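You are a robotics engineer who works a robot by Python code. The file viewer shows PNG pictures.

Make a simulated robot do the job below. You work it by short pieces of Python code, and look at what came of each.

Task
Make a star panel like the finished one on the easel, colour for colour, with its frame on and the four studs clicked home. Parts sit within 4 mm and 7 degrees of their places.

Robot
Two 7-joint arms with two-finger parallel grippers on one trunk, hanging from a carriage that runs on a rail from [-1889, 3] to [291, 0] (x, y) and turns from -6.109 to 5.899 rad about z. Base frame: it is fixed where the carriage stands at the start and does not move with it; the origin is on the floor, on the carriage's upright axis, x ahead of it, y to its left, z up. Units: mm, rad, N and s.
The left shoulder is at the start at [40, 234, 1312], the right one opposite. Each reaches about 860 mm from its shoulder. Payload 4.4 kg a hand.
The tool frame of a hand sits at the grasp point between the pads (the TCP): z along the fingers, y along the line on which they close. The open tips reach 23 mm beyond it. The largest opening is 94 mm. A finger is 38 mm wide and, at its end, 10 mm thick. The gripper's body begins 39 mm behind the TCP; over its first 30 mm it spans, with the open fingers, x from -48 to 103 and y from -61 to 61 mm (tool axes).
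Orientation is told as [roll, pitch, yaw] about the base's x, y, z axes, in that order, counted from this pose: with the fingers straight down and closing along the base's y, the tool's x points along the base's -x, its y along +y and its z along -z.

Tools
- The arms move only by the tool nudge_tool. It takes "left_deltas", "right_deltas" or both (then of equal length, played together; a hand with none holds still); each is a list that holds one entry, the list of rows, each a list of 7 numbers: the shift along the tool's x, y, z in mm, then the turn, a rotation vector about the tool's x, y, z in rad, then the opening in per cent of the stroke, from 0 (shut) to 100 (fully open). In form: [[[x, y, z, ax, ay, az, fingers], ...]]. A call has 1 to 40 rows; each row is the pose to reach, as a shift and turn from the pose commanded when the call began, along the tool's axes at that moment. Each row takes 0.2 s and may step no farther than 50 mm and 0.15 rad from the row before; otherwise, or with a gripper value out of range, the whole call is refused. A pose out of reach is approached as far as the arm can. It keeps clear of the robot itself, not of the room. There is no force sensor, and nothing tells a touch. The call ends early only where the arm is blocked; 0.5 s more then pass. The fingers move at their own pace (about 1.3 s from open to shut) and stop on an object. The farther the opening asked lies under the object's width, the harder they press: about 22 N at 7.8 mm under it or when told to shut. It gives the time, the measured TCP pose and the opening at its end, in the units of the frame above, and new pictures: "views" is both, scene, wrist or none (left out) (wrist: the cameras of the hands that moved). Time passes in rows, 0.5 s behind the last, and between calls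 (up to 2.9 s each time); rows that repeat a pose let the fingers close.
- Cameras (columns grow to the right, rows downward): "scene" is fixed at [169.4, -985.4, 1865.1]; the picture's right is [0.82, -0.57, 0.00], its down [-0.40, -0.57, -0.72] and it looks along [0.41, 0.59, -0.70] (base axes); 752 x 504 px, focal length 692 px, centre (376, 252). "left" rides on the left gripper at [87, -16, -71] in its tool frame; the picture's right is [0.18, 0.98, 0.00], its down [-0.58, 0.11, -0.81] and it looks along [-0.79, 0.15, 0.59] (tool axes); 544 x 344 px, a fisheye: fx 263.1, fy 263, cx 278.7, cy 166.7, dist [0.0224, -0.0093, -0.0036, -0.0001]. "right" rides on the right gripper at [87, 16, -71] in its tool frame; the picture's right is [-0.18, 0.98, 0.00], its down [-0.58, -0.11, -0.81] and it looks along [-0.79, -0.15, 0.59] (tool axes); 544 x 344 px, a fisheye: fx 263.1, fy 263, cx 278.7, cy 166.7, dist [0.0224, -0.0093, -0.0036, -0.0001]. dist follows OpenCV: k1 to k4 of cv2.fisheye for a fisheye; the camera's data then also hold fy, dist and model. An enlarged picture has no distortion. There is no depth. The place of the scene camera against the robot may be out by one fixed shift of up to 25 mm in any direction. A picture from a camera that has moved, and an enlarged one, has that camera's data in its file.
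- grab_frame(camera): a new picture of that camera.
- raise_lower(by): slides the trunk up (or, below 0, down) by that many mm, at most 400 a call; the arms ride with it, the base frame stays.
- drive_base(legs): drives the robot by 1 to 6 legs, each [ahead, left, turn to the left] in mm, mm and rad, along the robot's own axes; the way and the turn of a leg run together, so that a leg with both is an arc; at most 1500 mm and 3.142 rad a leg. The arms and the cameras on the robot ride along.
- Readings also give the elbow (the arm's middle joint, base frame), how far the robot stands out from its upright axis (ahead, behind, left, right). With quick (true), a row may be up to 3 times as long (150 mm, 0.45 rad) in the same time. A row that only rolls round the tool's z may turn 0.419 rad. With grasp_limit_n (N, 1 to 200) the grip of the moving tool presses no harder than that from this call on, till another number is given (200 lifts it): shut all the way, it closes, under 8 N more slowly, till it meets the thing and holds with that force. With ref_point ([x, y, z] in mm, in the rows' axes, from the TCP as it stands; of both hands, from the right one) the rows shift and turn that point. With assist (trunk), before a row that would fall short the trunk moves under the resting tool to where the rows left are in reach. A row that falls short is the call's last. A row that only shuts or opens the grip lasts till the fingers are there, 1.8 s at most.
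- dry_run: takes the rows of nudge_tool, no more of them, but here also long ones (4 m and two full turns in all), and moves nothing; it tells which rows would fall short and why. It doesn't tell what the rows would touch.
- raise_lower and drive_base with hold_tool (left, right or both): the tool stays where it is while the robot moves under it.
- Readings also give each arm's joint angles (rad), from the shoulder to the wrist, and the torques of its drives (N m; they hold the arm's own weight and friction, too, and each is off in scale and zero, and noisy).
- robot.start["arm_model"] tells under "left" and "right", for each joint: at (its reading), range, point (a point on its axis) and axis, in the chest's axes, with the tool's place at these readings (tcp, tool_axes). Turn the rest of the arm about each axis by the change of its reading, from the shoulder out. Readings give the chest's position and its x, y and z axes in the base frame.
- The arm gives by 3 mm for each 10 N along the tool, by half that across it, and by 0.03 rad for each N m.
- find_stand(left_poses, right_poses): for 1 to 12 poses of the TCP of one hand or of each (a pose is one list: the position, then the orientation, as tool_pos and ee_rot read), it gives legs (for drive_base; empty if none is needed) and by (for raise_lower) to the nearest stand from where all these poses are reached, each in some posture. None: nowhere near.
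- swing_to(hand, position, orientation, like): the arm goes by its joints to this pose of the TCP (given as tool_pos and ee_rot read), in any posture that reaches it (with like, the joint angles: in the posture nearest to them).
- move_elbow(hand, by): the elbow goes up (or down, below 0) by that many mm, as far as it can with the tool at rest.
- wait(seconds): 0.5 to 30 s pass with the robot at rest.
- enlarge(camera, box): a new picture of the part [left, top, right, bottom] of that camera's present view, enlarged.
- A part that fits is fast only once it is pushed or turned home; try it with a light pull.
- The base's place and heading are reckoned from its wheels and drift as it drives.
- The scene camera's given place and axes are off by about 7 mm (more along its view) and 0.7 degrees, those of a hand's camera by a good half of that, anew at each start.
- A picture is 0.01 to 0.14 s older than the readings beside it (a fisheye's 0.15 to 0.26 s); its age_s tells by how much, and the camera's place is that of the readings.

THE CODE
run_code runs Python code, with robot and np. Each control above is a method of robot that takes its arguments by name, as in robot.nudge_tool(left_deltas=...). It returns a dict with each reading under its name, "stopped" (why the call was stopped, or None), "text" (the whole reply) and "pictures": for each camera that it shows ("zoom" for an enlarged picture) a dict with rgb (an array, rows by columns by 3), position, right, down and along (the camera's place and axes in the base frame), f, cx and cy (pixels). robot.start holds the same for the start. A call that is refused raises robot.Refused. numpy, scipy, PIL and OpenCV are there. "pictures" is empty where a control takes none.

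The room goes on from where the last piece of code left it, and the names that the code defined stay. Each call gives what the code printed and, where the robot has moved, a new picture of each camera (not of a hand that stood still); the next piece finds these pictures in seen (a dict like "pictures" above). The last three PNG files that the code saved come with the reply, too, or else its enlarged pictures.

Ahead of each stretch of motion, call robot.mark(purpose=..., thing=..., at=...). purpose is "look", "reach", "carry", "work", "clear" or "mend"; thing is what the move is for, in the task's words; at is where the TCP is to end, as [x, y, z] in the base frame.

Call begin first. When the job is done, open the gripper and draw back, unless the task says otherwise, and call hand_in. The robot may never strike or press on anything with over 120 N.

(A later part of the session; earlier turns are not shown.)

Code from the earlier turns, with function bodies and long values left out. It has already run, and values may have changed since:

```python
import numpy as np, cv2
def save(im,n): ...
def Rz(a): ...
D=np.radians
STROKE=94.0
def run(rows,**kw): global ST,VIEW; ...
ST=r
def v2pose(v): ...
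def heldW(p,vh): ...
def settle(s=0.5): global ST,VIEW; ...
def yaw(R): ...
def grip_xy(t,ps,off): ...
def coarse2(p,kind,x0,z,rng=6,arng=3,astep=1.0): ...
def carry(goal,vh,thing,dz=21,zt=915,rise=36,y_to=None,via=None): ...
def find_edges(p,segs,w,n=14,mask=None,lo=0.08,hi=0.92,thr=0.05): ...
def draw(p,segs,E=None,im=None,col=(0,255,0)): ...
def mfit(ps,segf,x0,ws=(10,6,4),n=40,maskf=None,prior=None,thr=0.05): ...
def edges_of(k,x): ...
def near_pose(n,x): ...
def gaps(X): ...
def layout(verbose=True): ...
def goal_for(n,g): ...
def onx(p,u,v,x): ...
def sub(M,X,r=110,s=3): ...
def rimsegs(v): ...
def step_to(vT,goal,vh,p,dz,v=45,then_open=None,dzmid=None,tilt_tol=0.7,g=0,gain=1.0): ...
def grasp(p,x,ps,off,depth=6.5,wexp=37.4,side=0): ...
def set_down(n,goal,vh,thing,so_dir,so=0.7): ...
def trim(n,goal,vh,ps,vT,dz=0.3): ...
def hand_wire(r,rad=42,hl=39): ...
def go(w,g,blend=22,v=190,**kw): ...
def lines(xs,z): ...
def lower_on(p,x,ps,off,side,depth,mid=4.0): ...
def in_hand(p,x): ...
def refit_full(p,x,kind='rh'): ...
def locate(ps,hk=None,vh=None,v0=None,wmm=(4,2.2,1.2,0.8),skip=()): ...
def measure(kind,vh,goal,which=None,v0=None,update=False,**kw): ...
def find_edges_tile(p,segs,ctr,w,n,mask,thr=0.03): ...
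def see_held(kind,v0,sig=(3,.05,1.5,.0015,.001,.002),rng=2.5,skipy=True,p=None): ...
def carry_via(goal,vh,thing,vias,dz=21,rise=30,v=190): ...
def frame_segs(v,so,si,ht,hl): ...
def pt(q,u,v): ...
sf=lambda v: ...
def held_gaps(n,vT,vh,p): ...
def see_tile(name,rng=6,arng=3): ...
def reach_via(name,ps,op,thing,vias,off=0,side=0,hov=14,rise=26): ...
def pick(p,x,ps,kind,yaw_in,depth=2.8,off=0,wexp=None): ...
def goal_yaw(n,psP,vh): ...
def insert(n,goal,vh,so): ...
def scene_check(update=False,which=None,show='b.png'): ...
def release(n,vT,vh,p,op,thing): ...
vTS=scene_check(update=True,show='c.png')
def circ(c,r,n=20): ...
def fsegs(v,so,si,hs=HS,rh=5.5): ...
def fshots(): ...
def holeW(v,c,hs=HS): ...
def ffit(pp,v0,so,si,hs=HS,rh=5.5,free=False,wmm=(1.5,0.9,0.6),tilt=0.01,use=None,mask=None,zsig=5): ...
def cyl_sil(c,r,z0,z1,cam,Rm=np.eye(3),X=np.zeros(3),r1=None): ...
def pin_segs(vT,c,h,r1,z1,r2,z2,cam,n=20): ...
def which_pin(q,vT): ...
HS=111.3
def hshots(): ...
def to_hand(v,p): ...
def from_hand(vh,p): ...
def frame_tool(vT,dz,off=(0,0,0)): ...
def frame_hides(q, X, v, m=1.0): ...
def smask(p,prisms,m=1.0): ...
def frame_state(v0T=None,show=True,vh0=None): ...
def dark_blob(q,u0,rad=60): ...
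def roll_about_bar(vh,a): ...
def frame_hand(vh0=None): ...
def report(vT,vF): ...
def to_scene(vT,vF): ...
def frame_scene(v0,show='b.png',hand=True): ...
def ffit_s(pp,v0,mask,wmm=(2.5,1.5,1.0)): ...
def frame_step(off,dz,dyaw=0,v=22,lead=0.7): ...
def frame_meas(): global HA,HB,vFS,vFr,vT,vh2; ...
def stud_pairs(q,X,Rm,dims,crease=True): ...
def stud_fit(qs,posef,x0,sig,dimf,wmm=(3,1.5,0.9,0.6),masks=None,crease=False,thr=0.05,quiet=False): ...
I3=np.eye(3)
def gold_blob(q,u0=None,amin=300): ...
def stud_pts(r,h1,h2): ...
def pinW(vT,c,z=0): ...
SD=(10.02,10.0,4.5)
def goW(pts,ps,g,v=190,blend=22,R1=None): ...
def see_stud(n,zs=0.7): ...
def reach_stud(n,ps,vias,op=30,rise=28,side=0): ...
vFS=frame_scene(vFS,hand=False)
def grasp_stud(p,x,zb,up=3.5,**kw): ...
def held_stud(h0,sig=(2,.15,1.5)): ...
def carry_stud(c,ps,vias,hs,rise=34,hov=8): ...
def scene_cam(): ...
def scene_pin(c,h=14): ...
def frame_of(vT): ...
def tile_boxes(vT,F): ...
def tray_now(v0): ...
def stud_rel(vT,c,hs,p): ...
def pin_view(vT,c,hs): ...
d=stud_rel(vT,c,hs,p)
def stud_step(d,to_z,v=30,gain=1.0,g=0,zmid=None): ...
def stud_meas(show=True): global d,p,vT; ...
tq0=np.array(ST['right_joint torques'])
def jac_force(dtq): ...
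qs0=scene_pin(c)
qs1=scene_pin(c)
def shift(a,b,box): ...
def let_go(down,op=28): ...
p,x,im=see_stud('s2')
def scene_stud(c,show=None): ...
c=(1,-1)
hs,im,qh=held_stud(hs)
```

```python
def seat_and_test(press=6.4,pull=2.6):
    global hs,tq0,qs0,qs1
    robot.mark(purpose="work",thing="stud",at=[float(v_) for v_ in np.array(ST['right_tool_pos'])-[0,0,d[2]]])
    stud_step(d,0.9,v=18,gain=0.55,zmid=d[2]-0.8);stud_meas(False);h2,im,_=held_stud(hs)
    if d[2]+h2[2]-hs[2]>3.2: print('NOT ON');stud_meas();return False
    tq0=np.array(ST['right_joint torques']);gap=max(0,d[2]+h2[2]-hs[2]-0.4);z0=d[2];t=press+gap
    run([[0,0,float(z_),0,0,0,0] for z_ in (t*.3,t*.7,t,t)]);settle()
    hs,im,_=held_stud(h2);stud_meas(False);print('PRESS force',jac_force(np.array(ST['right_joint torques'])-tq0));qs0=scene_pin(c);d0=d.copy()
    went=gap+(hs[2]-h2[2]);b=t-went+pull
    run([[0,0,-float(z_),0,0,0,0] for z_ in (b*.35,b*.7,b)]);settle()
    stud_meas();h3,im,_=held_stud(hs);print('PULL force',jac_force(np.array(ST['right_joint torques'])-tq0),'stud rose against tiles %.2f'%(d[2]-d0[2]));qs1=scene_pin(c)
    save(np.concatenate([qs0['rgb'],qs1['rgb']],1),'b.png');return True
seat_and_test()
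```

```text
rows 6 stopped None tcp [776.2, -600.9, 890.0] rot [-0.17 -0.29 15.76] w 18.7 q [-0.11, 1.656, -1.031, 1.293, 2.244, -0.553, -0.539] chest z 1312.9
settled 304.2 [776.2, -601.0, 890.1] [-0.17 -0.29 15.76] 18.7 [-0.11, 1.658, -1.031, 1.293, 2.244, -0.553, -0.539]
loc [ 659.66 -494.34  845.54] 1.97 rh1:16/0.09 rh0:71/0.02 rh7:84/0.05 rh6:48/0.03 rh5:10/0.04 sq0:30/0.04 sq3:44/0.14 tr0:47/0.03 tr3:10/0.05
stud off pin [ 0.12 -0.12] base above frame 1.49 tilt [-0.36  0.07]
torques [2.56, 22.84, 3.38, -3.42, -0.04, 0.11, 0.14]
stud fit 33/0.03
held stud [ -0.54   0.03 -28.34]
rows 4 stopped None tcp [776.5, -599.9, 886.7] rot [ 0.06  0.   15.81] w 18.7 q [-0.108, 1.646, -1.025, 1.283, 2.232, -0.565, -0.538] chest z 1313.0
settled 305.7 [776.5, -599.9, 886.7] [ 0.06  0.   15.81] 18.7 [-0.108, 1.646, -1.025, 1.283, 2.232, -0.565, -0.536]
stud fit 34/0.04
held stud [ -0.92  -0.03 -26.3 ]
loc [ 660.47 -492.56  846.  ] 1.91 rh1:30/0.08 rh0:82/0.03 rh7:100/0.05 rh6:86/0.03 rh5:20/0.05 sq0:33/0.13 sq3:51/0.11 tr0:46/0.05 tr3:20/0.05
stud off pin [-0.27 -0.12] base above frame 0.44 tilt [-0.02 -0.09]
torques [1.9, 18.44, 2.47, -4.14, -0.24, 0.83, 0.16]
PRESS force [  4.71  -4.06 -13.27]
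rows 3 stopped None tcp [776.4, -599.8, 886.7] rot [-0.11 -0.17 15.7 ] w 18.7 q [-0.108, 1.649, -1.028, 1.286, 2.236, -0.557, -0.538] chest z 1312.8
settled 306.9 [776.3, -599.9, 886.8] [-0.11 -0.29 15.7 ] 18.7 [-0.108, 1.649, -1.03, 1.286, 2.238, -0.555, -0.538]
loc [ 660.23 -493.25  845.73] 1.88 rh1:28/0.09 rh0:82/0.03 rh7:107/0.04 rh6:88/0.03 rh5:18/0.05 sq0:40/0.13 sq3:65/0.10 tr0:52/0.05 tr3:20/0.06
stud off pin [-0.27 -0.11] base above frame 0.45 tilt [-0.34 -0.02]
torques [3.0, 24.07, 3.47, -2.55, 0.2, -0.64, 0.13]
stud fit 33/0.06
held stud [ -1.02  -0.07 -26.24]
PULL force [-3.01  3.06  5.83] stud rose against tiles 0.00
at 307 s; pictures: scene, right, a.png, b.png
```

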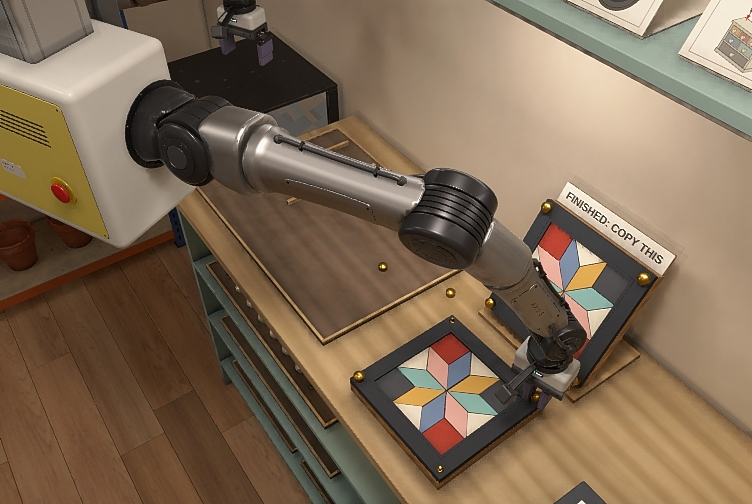

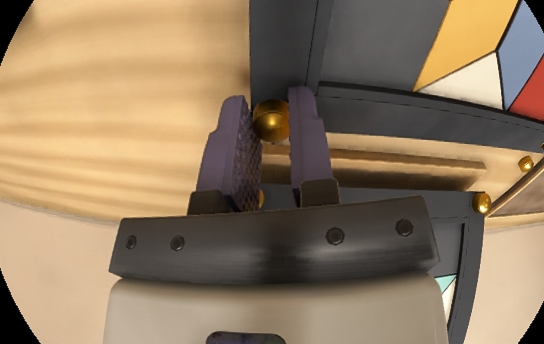

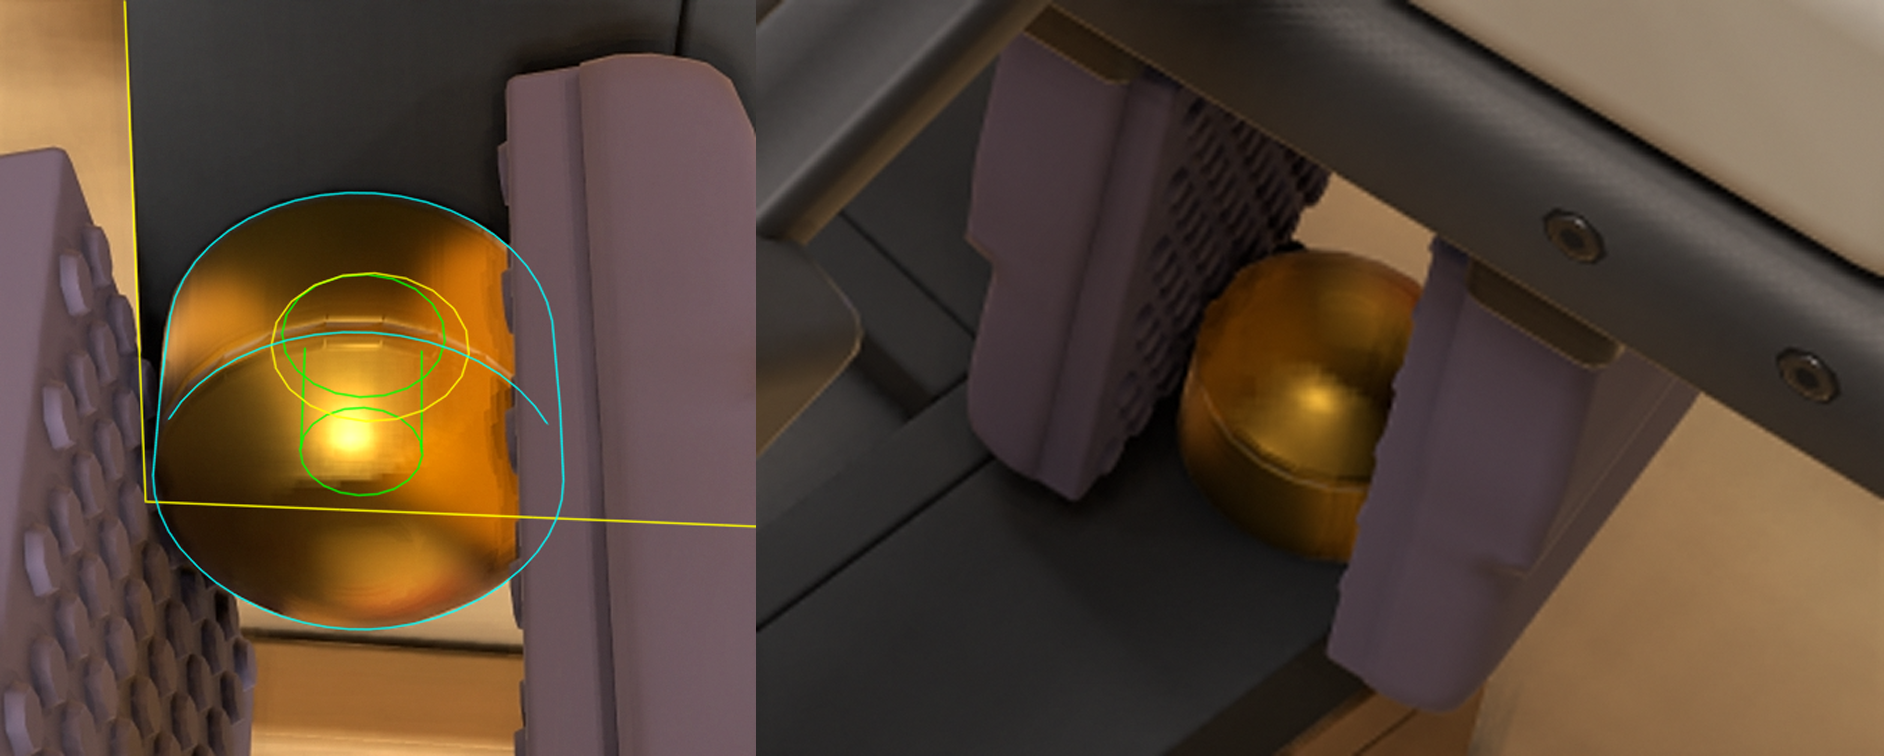

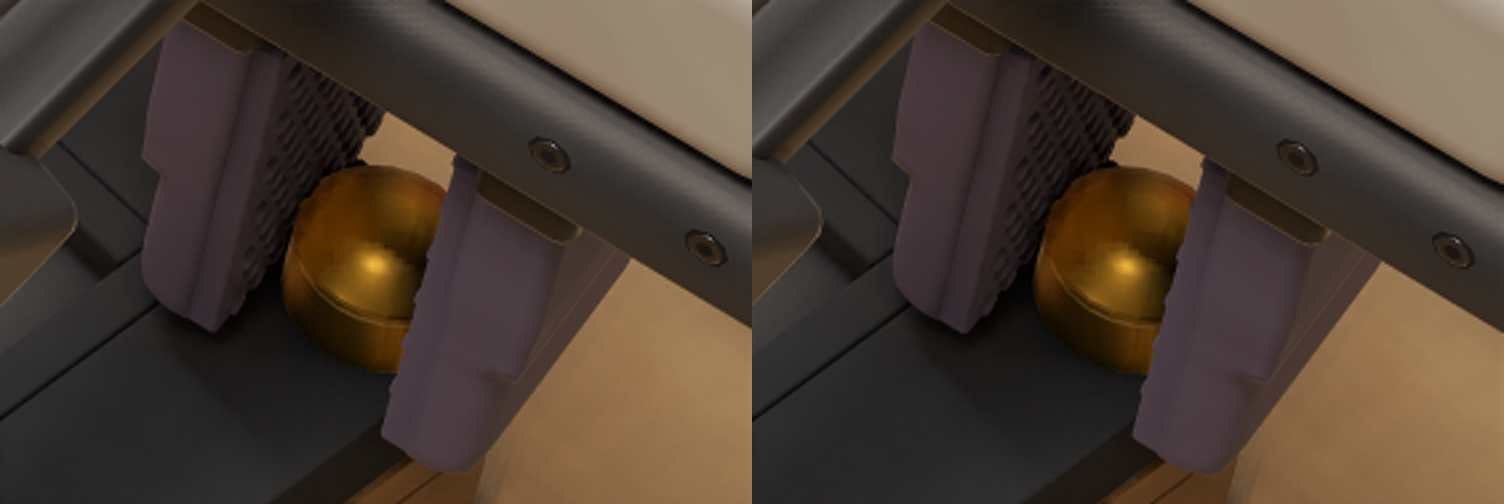

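```python
run([[0,0,-0.8,0,0,0,0],[0,0,-1.6,0,0,0,0]]);settle()
stud_meas(False);h3,im,_=held_stud(hs);qs1=scene_pin(c);print('PULL force',jac_force(np.array(ST['right_joint torques'])-tq0))
for nm,bx in dict(stud=(290,170,400,360),finger=(400,330,520,470),frame_seam=(20,250,140,420),tray=(350,440,400,500)).items(): print(nm,shift(qs0,qs1,bx))
vF2=frame_scene(vFS,hand=True);report(vTS,vF2);save(np.concatenate([qs0['rgb'],qs1['rgb']],1),'b.png')
```

```text
rows 2 stopped None tcp [775.3, -601.0, 885.9] rot [-0.29 -0.23 15.64] w 18.7 q [-0.108, 1.651, -1.03, 1.288, 2.238, -0.555, -0.538] chest z 1313.0
settled 308.0 [775.4, -600.9, 885.7] [-0.17 -0.23 15.76] 18.7 [-0.108, 1.649, -1.03, 1.286, 2.236, -0.555, -0.538]
loc [ 659.7  -493.79  845.26] 1.88 rh1:28/0.09 rh0:82/0.04 rh7:106/0.04 rh6:88/0.03 rh5:18/0.05 sq0:37/0.13 sq3:65/0.11 tr0:53/0.05 tr3:20/0.05
stud off pin [-0.27 -0.12] base above frame 0.55 tilt [-0.31  0.04]
torques [3.2, 25.32, 4.02, -3.12, 0.11, -0.55, 0.12]
stud fit 34/0.05
held stud [ -1.04  -0.06 -26.23]
PULL force [-2.42  2.49  7.62]
stud [-0.98  0.9 ]
finger [-0.79  0.6 ]
frame_seam [-0.5   0.62]
tray [0.05 1.17]
scene frame [ 660.43 -496.24  858.7 ] [ 2.09 -0.18 -0.09] 0:88/0.00 3:19/0.02 4:68/-0.01 7:17/-0.00 h0:20/0.03 1:67/-0.00 5:59/-0.01 h1:18/0.07 2:23/-0.01 6:16/0.00 h2:18/0.10 h3:20/0.19
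 hole (1, 1) off [-1.27 -0.2 ] bottom above rim 2.27
 hole (-1, 1) off [-1.26 -1.03] bottom above rim 1.96
 hole (-1, -1) off [-0.43 -1.03] bottom above rim 2.28
 hole (1, -1) off [-0.43 -0.2 ] bottom above rim 2.59
at 308 s; pictures: scene, b.png
```

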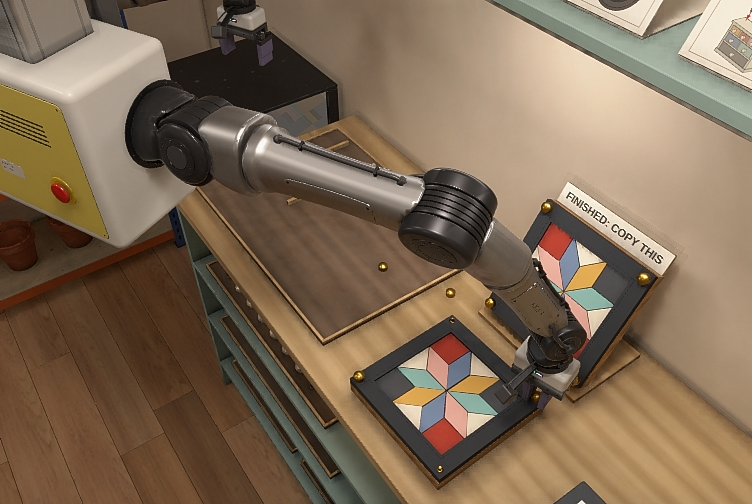

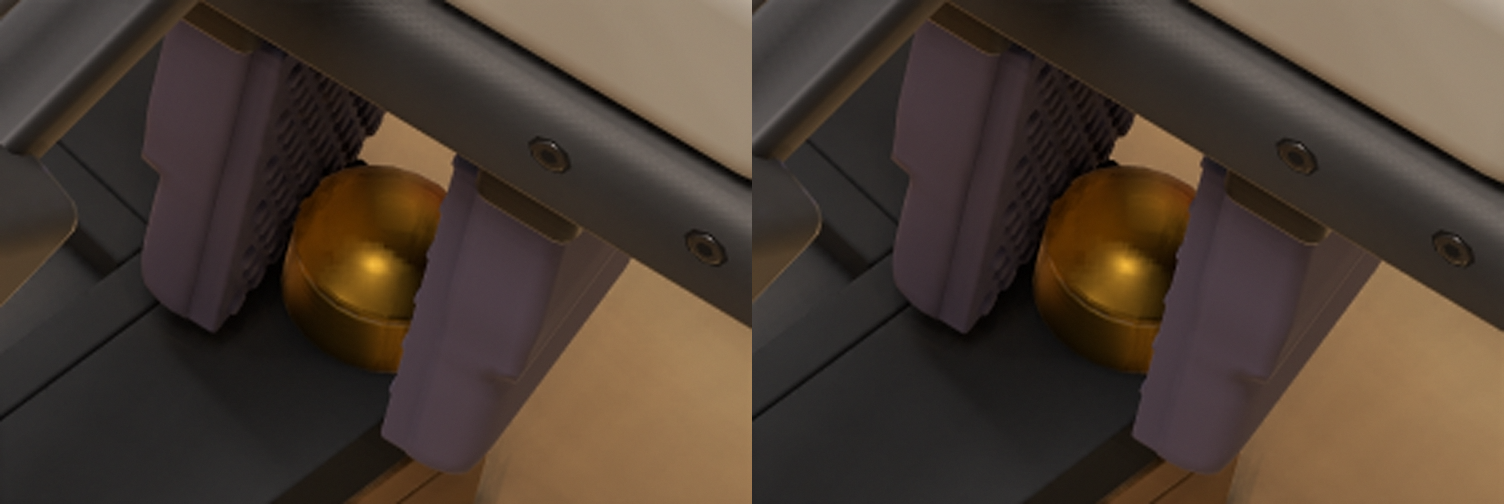

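```python
let_go(3.6)
reach_stud('s3',0.,[[770,-430,914],[795,-335,908]],op=28,rise=27)
p,x,im=see_stud('s3');save(im,'a.png')
save(scene_stud(c),'b.png')
```

```text
rows 2 stopped None tcp [774.9, -600.3, 885.8] rot [-0.17 -0.11 15.76] w 27.8 q [-0.11, 1.649, -1.028, 1.292, 2.229, -0.553, -0.529] chest z 1313.0
rows 13 stopped None tcp [834.0, -297.8, 871.4] rot [ 0.11 -0.17  0.06] w 27.8 q [-0.017, 1.136, -0.382, 1.719, 1.059, -1.274, 0.745] chest z 1309.9
settled 312.5 [833.7, -297.8, 871.3] [ 0.11 -0.17  0.06] 27.8 [-0.019, 1.138, -0.382, 1.719, 1.058, -1.272, 0.747]
stud fit 60/0.04
s3 seen [ 833.14 -298.36  819.66] d [-0.46 -0.26  0.46]
scene stud (1, -1) [ 0.   -0.36 14.37]
at 312 s; pictures: scene, right, a.png, b.png
```

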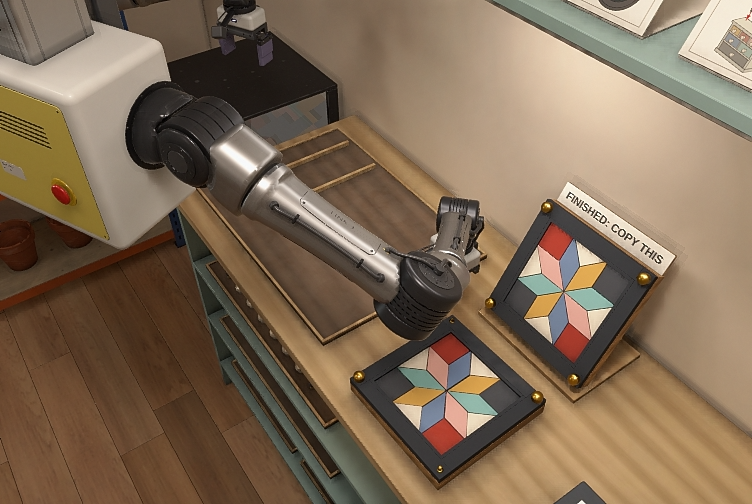

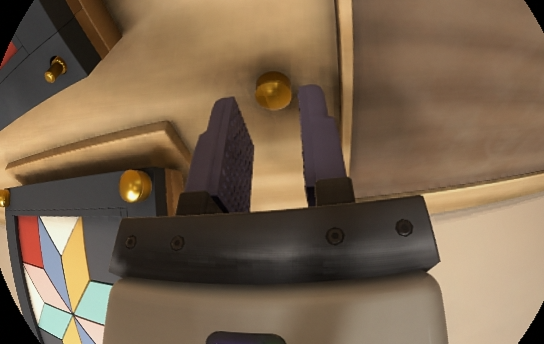

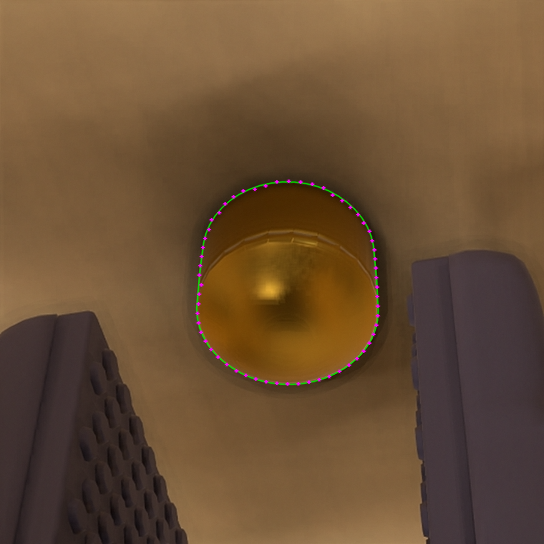

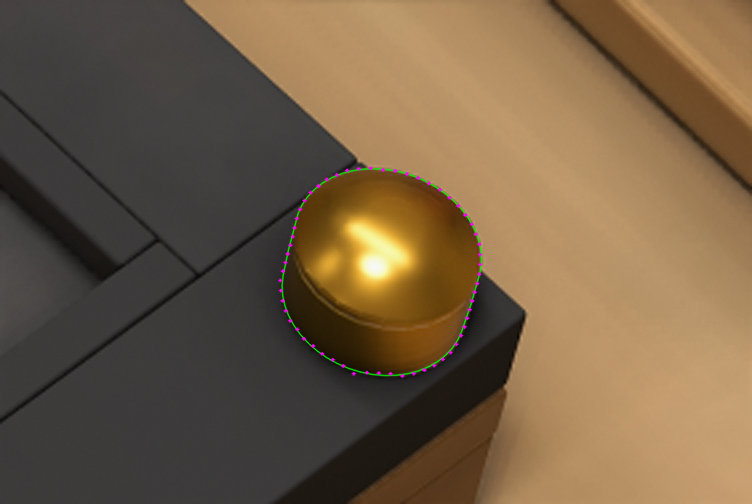

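```python
grasp_stud(p,x,819.6,up=4.2)
hs,im,qh=held_stud([0,0,-28.3]);save(im,'b.png')
c=(1,1);vT=np.array([660.3,-494.3,845.3,D(1.95),D(-0.06),D(0.03)])
carry_stud(c,D(20),[[812,-324,908]],hs,rise=38,hov=9)
hs,im,qh=held_stud(hs);save(im,'b.png');stud_meas()
```

```text
rows 5 stopped None tcp [833.9, -298.8, 848.1] rot [ 0.11 -0.17  0.06] w 19.1 q [-0.005, 1.093, -0.407, 1.662, 1.026, -1.248, 0.719] chest z 1309.9
settled 314.8 [833.9, -298.9, 848.1] [ 0.11 -0.17  0.06] 19.0 [-0.007, 1.093, -0.407, 1.662, 1.026, -1.248, 0.719]
stud fit 36/0.04
held stud [  0.25  -0.35 -28.66]
rows 8 stopped None tcp [766.7, -378.0, 903.6] rot [ 0.23  0.   20.  ] w 19.0 q [-0.515, 1.684, -0.391, 1.897, 1.321, -0.682, 0.543] chest z 1309.9
settled 317.4 [766.9, -378.0, 903.7] [ 0.11  0.   20.  ] 19.0 [-0.515, 1.682, -0.389, 1.897, 1.321, -0.684, 0.545]
stud fit 35/0.04
held stud [ -0.43  -0.26 -28.27]
loc [ 659.2  -495.57  845.1 ] 1.88 rh1:24/0.04 rh0:53/0.03 rh7:40/0.01 rh6:7/0.04 sq0:28/0.07 sq3:13/0.03 tr1:6/0.01 tr0:25/0.04
stud off pin [-1.08  1.51] base above frame 15.88 tilt [ 0.01 -0.13]
torques [5.91, 15.87, 5.52, 0.26, -0.03, 0.02, 0.12]
at 317 s; pictures: scene, right, b.png, a.png
```

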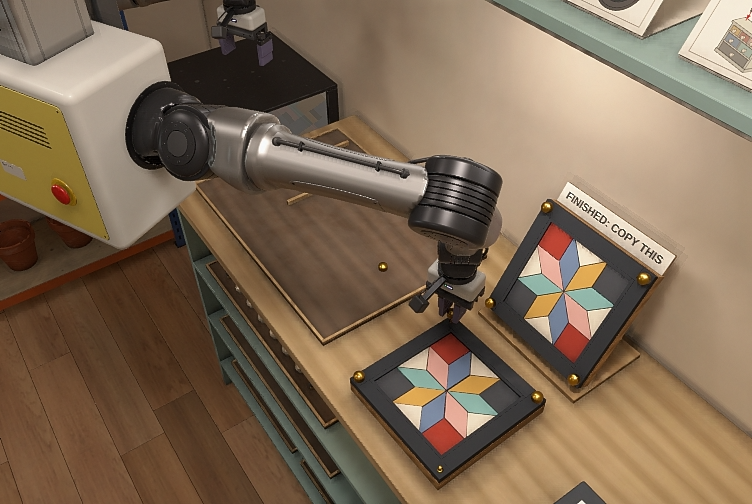

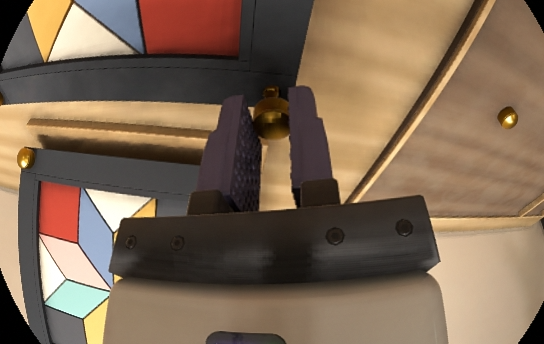

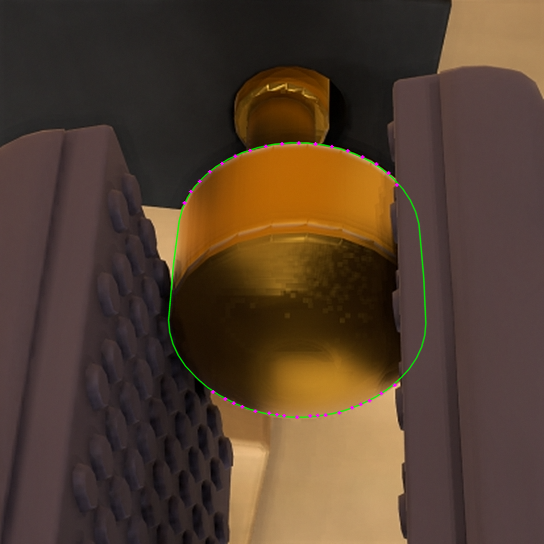

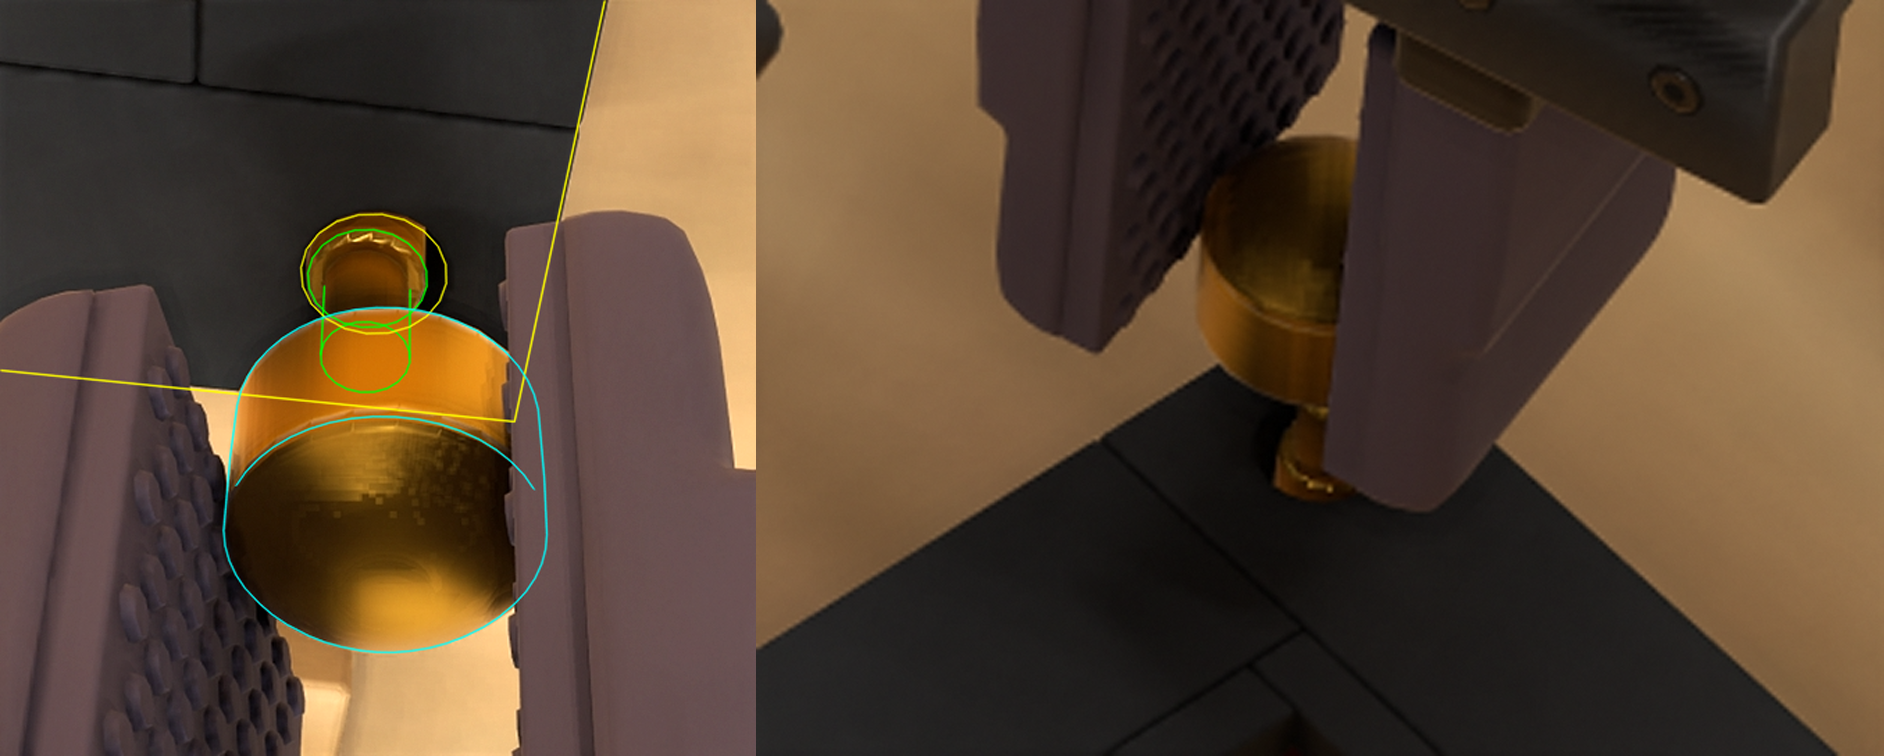

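```python
stud_step(d,9.9,v=30,gain=0.8,zmid=12.8);stud_meas()
if np.linalg.norm(d[:2])<1.0:
    if seat_and_test(pull=3.4):
        vF2=frame_scene(vFS,hand=True,show='c.png');report(vTS,vF2)
```

```text
rows 3 stopped None tcp [769.2, -379.2, 896.7] rot [ 0.23  0.   20.  ] w 19.0 q [-0.517, 1.648, -0.37, 1.88, 1.309, -0.71, 0.527] chest z 1309.9
settled 318.8 [769.4, -379.3, 896.9] [ 0.11  0.   20.  ] 19.0 [-0.517, 1.649, -0.37, 1.88, 1.309, -0.71, 0.529]
loc [ 660.84 -495.83  845.21] 1.91 rh1:23/0.05 rh0:53/0.04 rh7:32/0.02 sq0:27/0.08 sq3:11/0.03 tr1:6/0.02 tr0:24/0.04
stud off pin [-0.1   0.81] base above frame 9.99 tilt [-0.01 -0.16]
torques [5.52, 16.84, 5.67, 0.4, -0.02, 0.05, 0.1]
rows 6 stopped None tcp [767.5, -380.0, 889.2] rot [ 0.11  0.   20.  ] w 19.0 q [-0.513, 1.602, -0.353, 1.862, 1.286, -0.74, 0.511] chest z 1309.9
settled 320.5 [767.7, -380.0, 889.2] [ 0.11  0.   20.  ] 19.0 [-0.513, 1.602, -0.351, 1.861, 1.286, -0.742, 0.511]
loc [ 659.73 -495.85  845.19] 1.89 rh1:23/0.06 rh0:53/0.04 rh7:31/0.01 sq0:28/0.08 sq3:11/0.04 tr1:5/0.04 tr0:25/0.04
stud off pin [-0.24 -0.13] base above frame 1.58 tilt [-0.04 -0.17]
torques [5.56, 15.97, 6.13, 0.41, -0.02, 0.0, 0.11]
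stud fit 34/0.04
held stud [ -0.76  -0.16 -27.85]
rows 4 stopped None tcp [768.6, -379.1, 885.3] rot [ 0.11  0.06 20.11] w 18.7 q [-0.508, 1.576, -0.342, 1.854, 1.274, -0.761, 0.501] chest z 1310.0
settled 322.1 [768.6, -379.1, 885.3] [ 0.11  0.06 20.11] 18.9 [-0.508, 1.578, -0.342, 1.854, 1.274, -0.761, 0.501]
stud fit 34/0.04
held stud [ -1.02  -0.13 -25.97]
loc [ 659.79 -495.5   845.44] 1.95 rh1:23/0.05 rh0:48/0.04 rh7:29/0.01 sq0:26/0.07 sq3:10/0.04 tr1:6/0.03 tr0:22/0.04
stud off pin [-0.23 -0.15] base above frame 0.37 tilt [ 0.04 -0.18]
torques [2.79, 13.32, 3.57, -0.71, -0.25, 0.24, 0.13]
PRESS force [  0.87  -1.18 -11.61]
rows 3 stopped None tcp [767.2, -378.5, 885.7] rot [ 0.17 -0.11 20.  ] w 18.9 q [-0.511, 1.59, -0.349, 1.861, 1.276, -0.747, 0.511] chest z 1309.7
settled 323.5 [767.6, -378.9, 886.0] [ 0.17 -0.11 20.  ] 18.9 [-0.511, 1.59, -0.349, 1.859, 1.278, -0.747, 0.511]
loc [ 659.63 -495.04  845.82] 2.27 rh1:23/0.07 rh0:50/0.03 rh7:29/0.01 sq0:28/0.06 sq3:10/0.03 tr1:6/0.04 tr0:22/0.05
stud off pin [-0.32 -0.1 ] base above frame 0.61 tilt [-0.05 -0.24]
torques [6.19, 17.81, 7.12, 0.78, 0.01, -0.31, 0.07]
stud fit 34/0.04
held stud [ -1.12  -0.07 -25.8 ]
PULL force [-1.98 -1.14  7.75] stud rose against tiles 0.24
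scene frame [ 659.62 -495.77  858.97] [ 2.42 -0.02 -0.13] 0:68/0.01 3:23/0.05 h0:16/0.00 1:67/-0.00 4:41/-0.00 5:57/-0.01 h1:18/-0.02 2:43/0.00 6:31/-0.00 h2:18/0.11 7:15/-0.01 h3:20/0.05
 hole (1, 1) off [-2.69  0.96] bottom above rim 2.95
 hole (-1, 1) off [-2.68 -1.14] bottom above rim 2.44
 hole (-1, -1) off [-0.57 -1.13] bottom above rim 2.14
 hole (1, -1) off [-0.58  0.97] bottom above rim 2.66
at 324 s; pictures: scene, right, a.png, b.png, c.png
```

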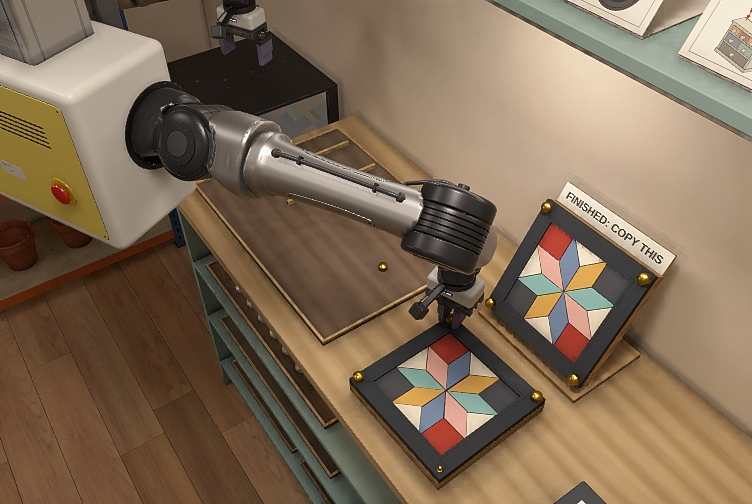

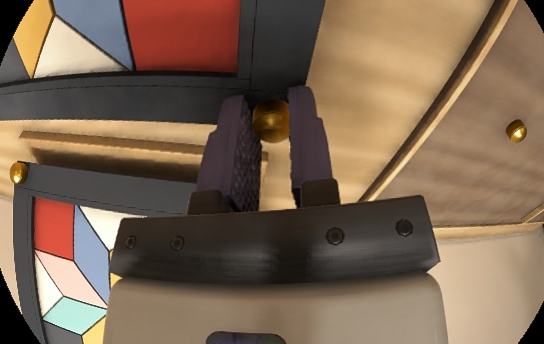

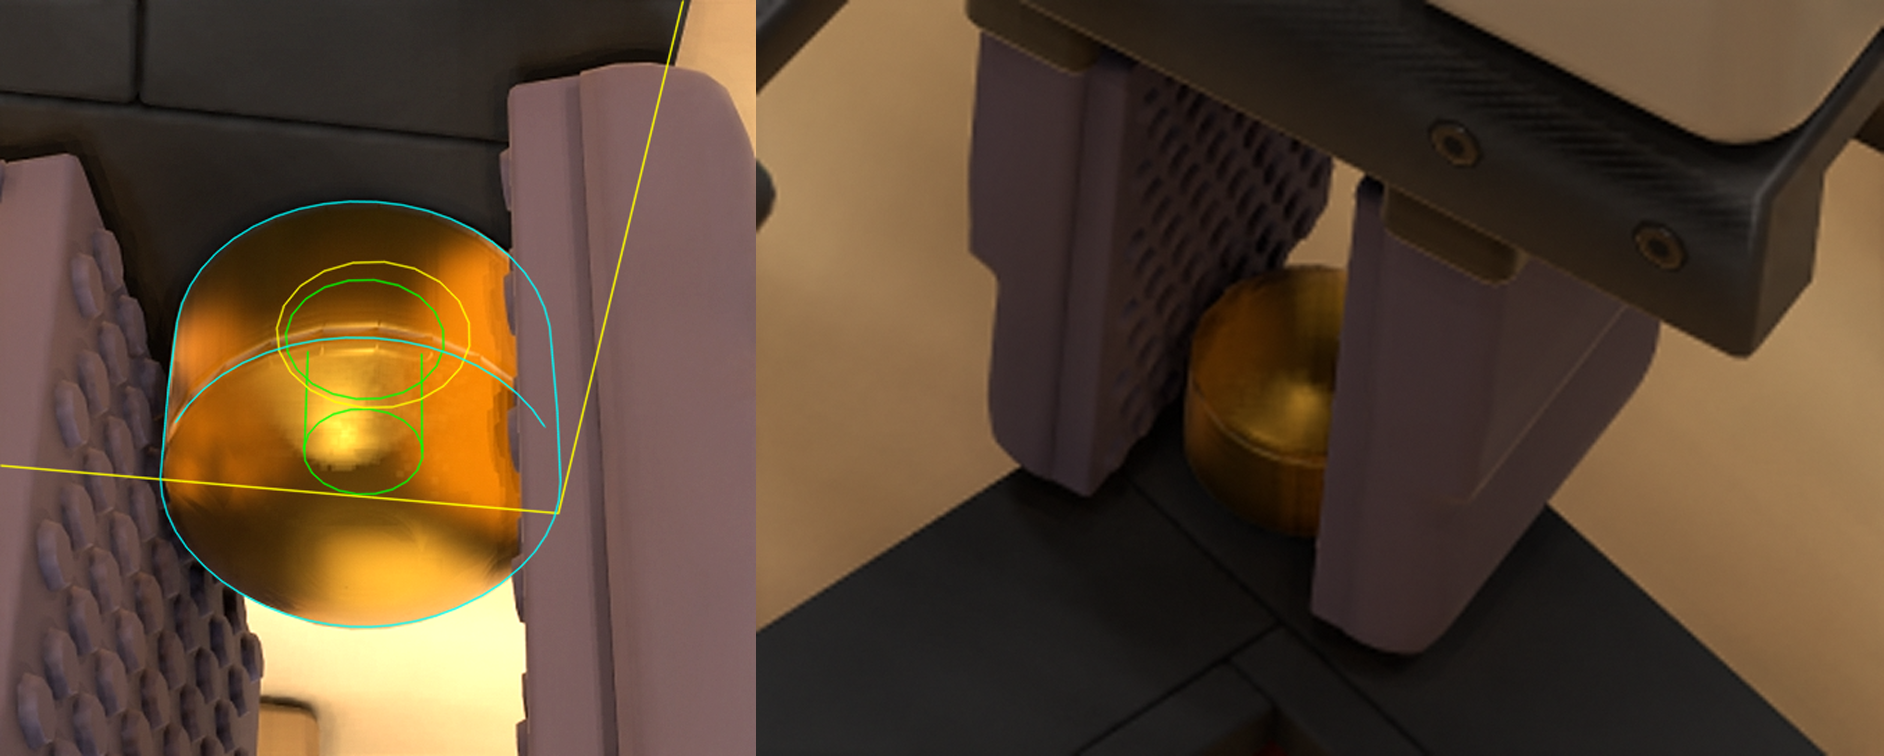

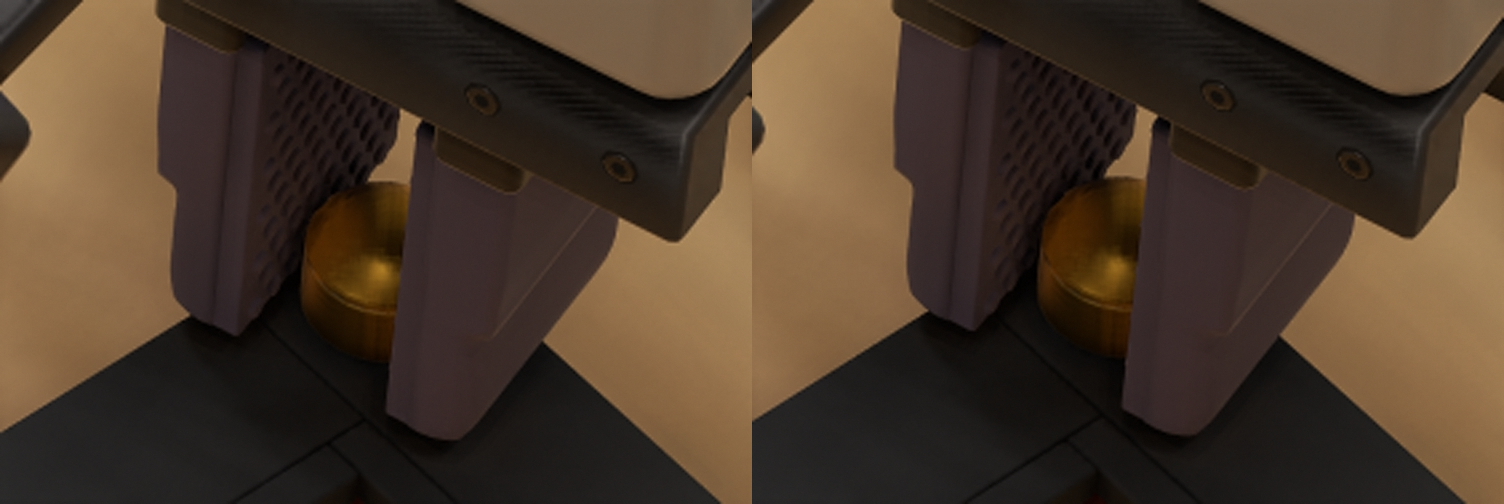

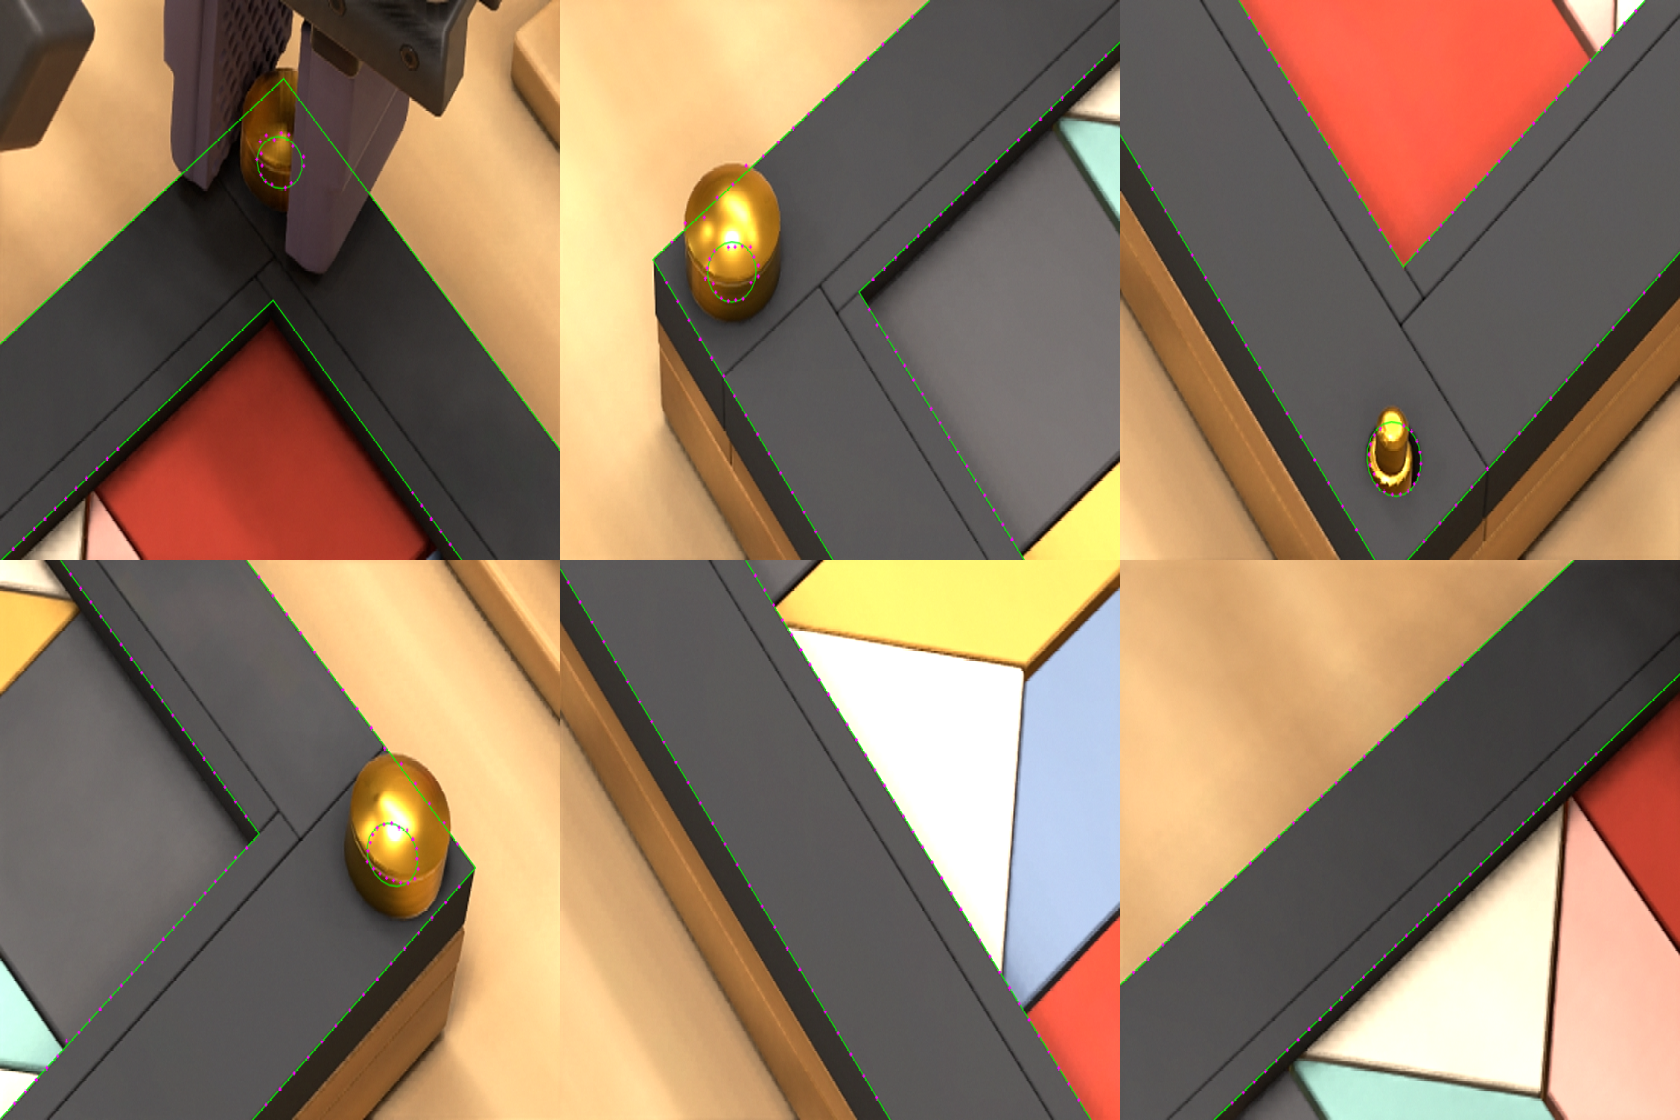

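```python
vFS_old=vFS.copy();vTS_old=vTS.copy()
let_go(2.8)
reach_stud('s4',D(10),[[762,-260,906]],op=28,rise=26)
p,x,im=see_stud('s4');save(im,'a.png')
def update_scene_tray():
    global vFS,vTS
    vFS=frame_scene(vFS,hand=True,show='c.png');da=vFS[3]-vFS_old[3]
    vTS=vTS_old.copy();vTS[:2]=vFS[:2]+Rz(da)[:2,:2]@(vTS_old[:2]-vFS_old[:2]);vTS[3]+=da;print(vTS[:3],np.degrees(vTS[3]))
vFS=vF2.copy();update_scene_tray()
save(scene_stud(c),'b.png')
```

```text
rows 2 stopped None tcp [768.4, -379.3, 886.3] rot [ 0.17 -0.11 20.  ] w 28.0 q [-0.511, 1.59, -0.351, 1.855, 1.279, -0.745, 0.506] chest z 1309.9
rows 10 stopped None tcp [758.4, -163.2, 877.6] rot [-0.29  0.57 10.14] w 28.0 q [0.065, 0.913, -0.501, 1.988, 0.815, -1.531, 0.895] chest z 1313.6
settled 327.3 [758.1, -163.2, 877.7] [-0.23  0.57 10.14] 28.0 [0.063, 0.915, -0.499, 1.99, 0.815, -1.529, 0.895]
stud fit 60/0.03
s4 seen [ 758.12 -162.9   828.9 ] d [ 0.32 -0.7   1.3 ]
scene frame [ 659.63 -495.98  858.92] [ 2.36 -0.16 -0.  ] 0:87/-0.00 3:38/0.03 4:70/0.01 7:36/-0.01 h0:18/-0.17 1:67/-0.01 5:57/-0.00 h1:19/0.03 2:42/-0.00 6:30/-0.00 h2:18/0.08 h3:20/0.07
[ 660.34 -495.38  843.42] 2.080700192425202
scene stud (1, 1) [ 0.06 -0.21 14.96]
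at 327 s; pictures: scene, right, a.png, c.png, b.png
```

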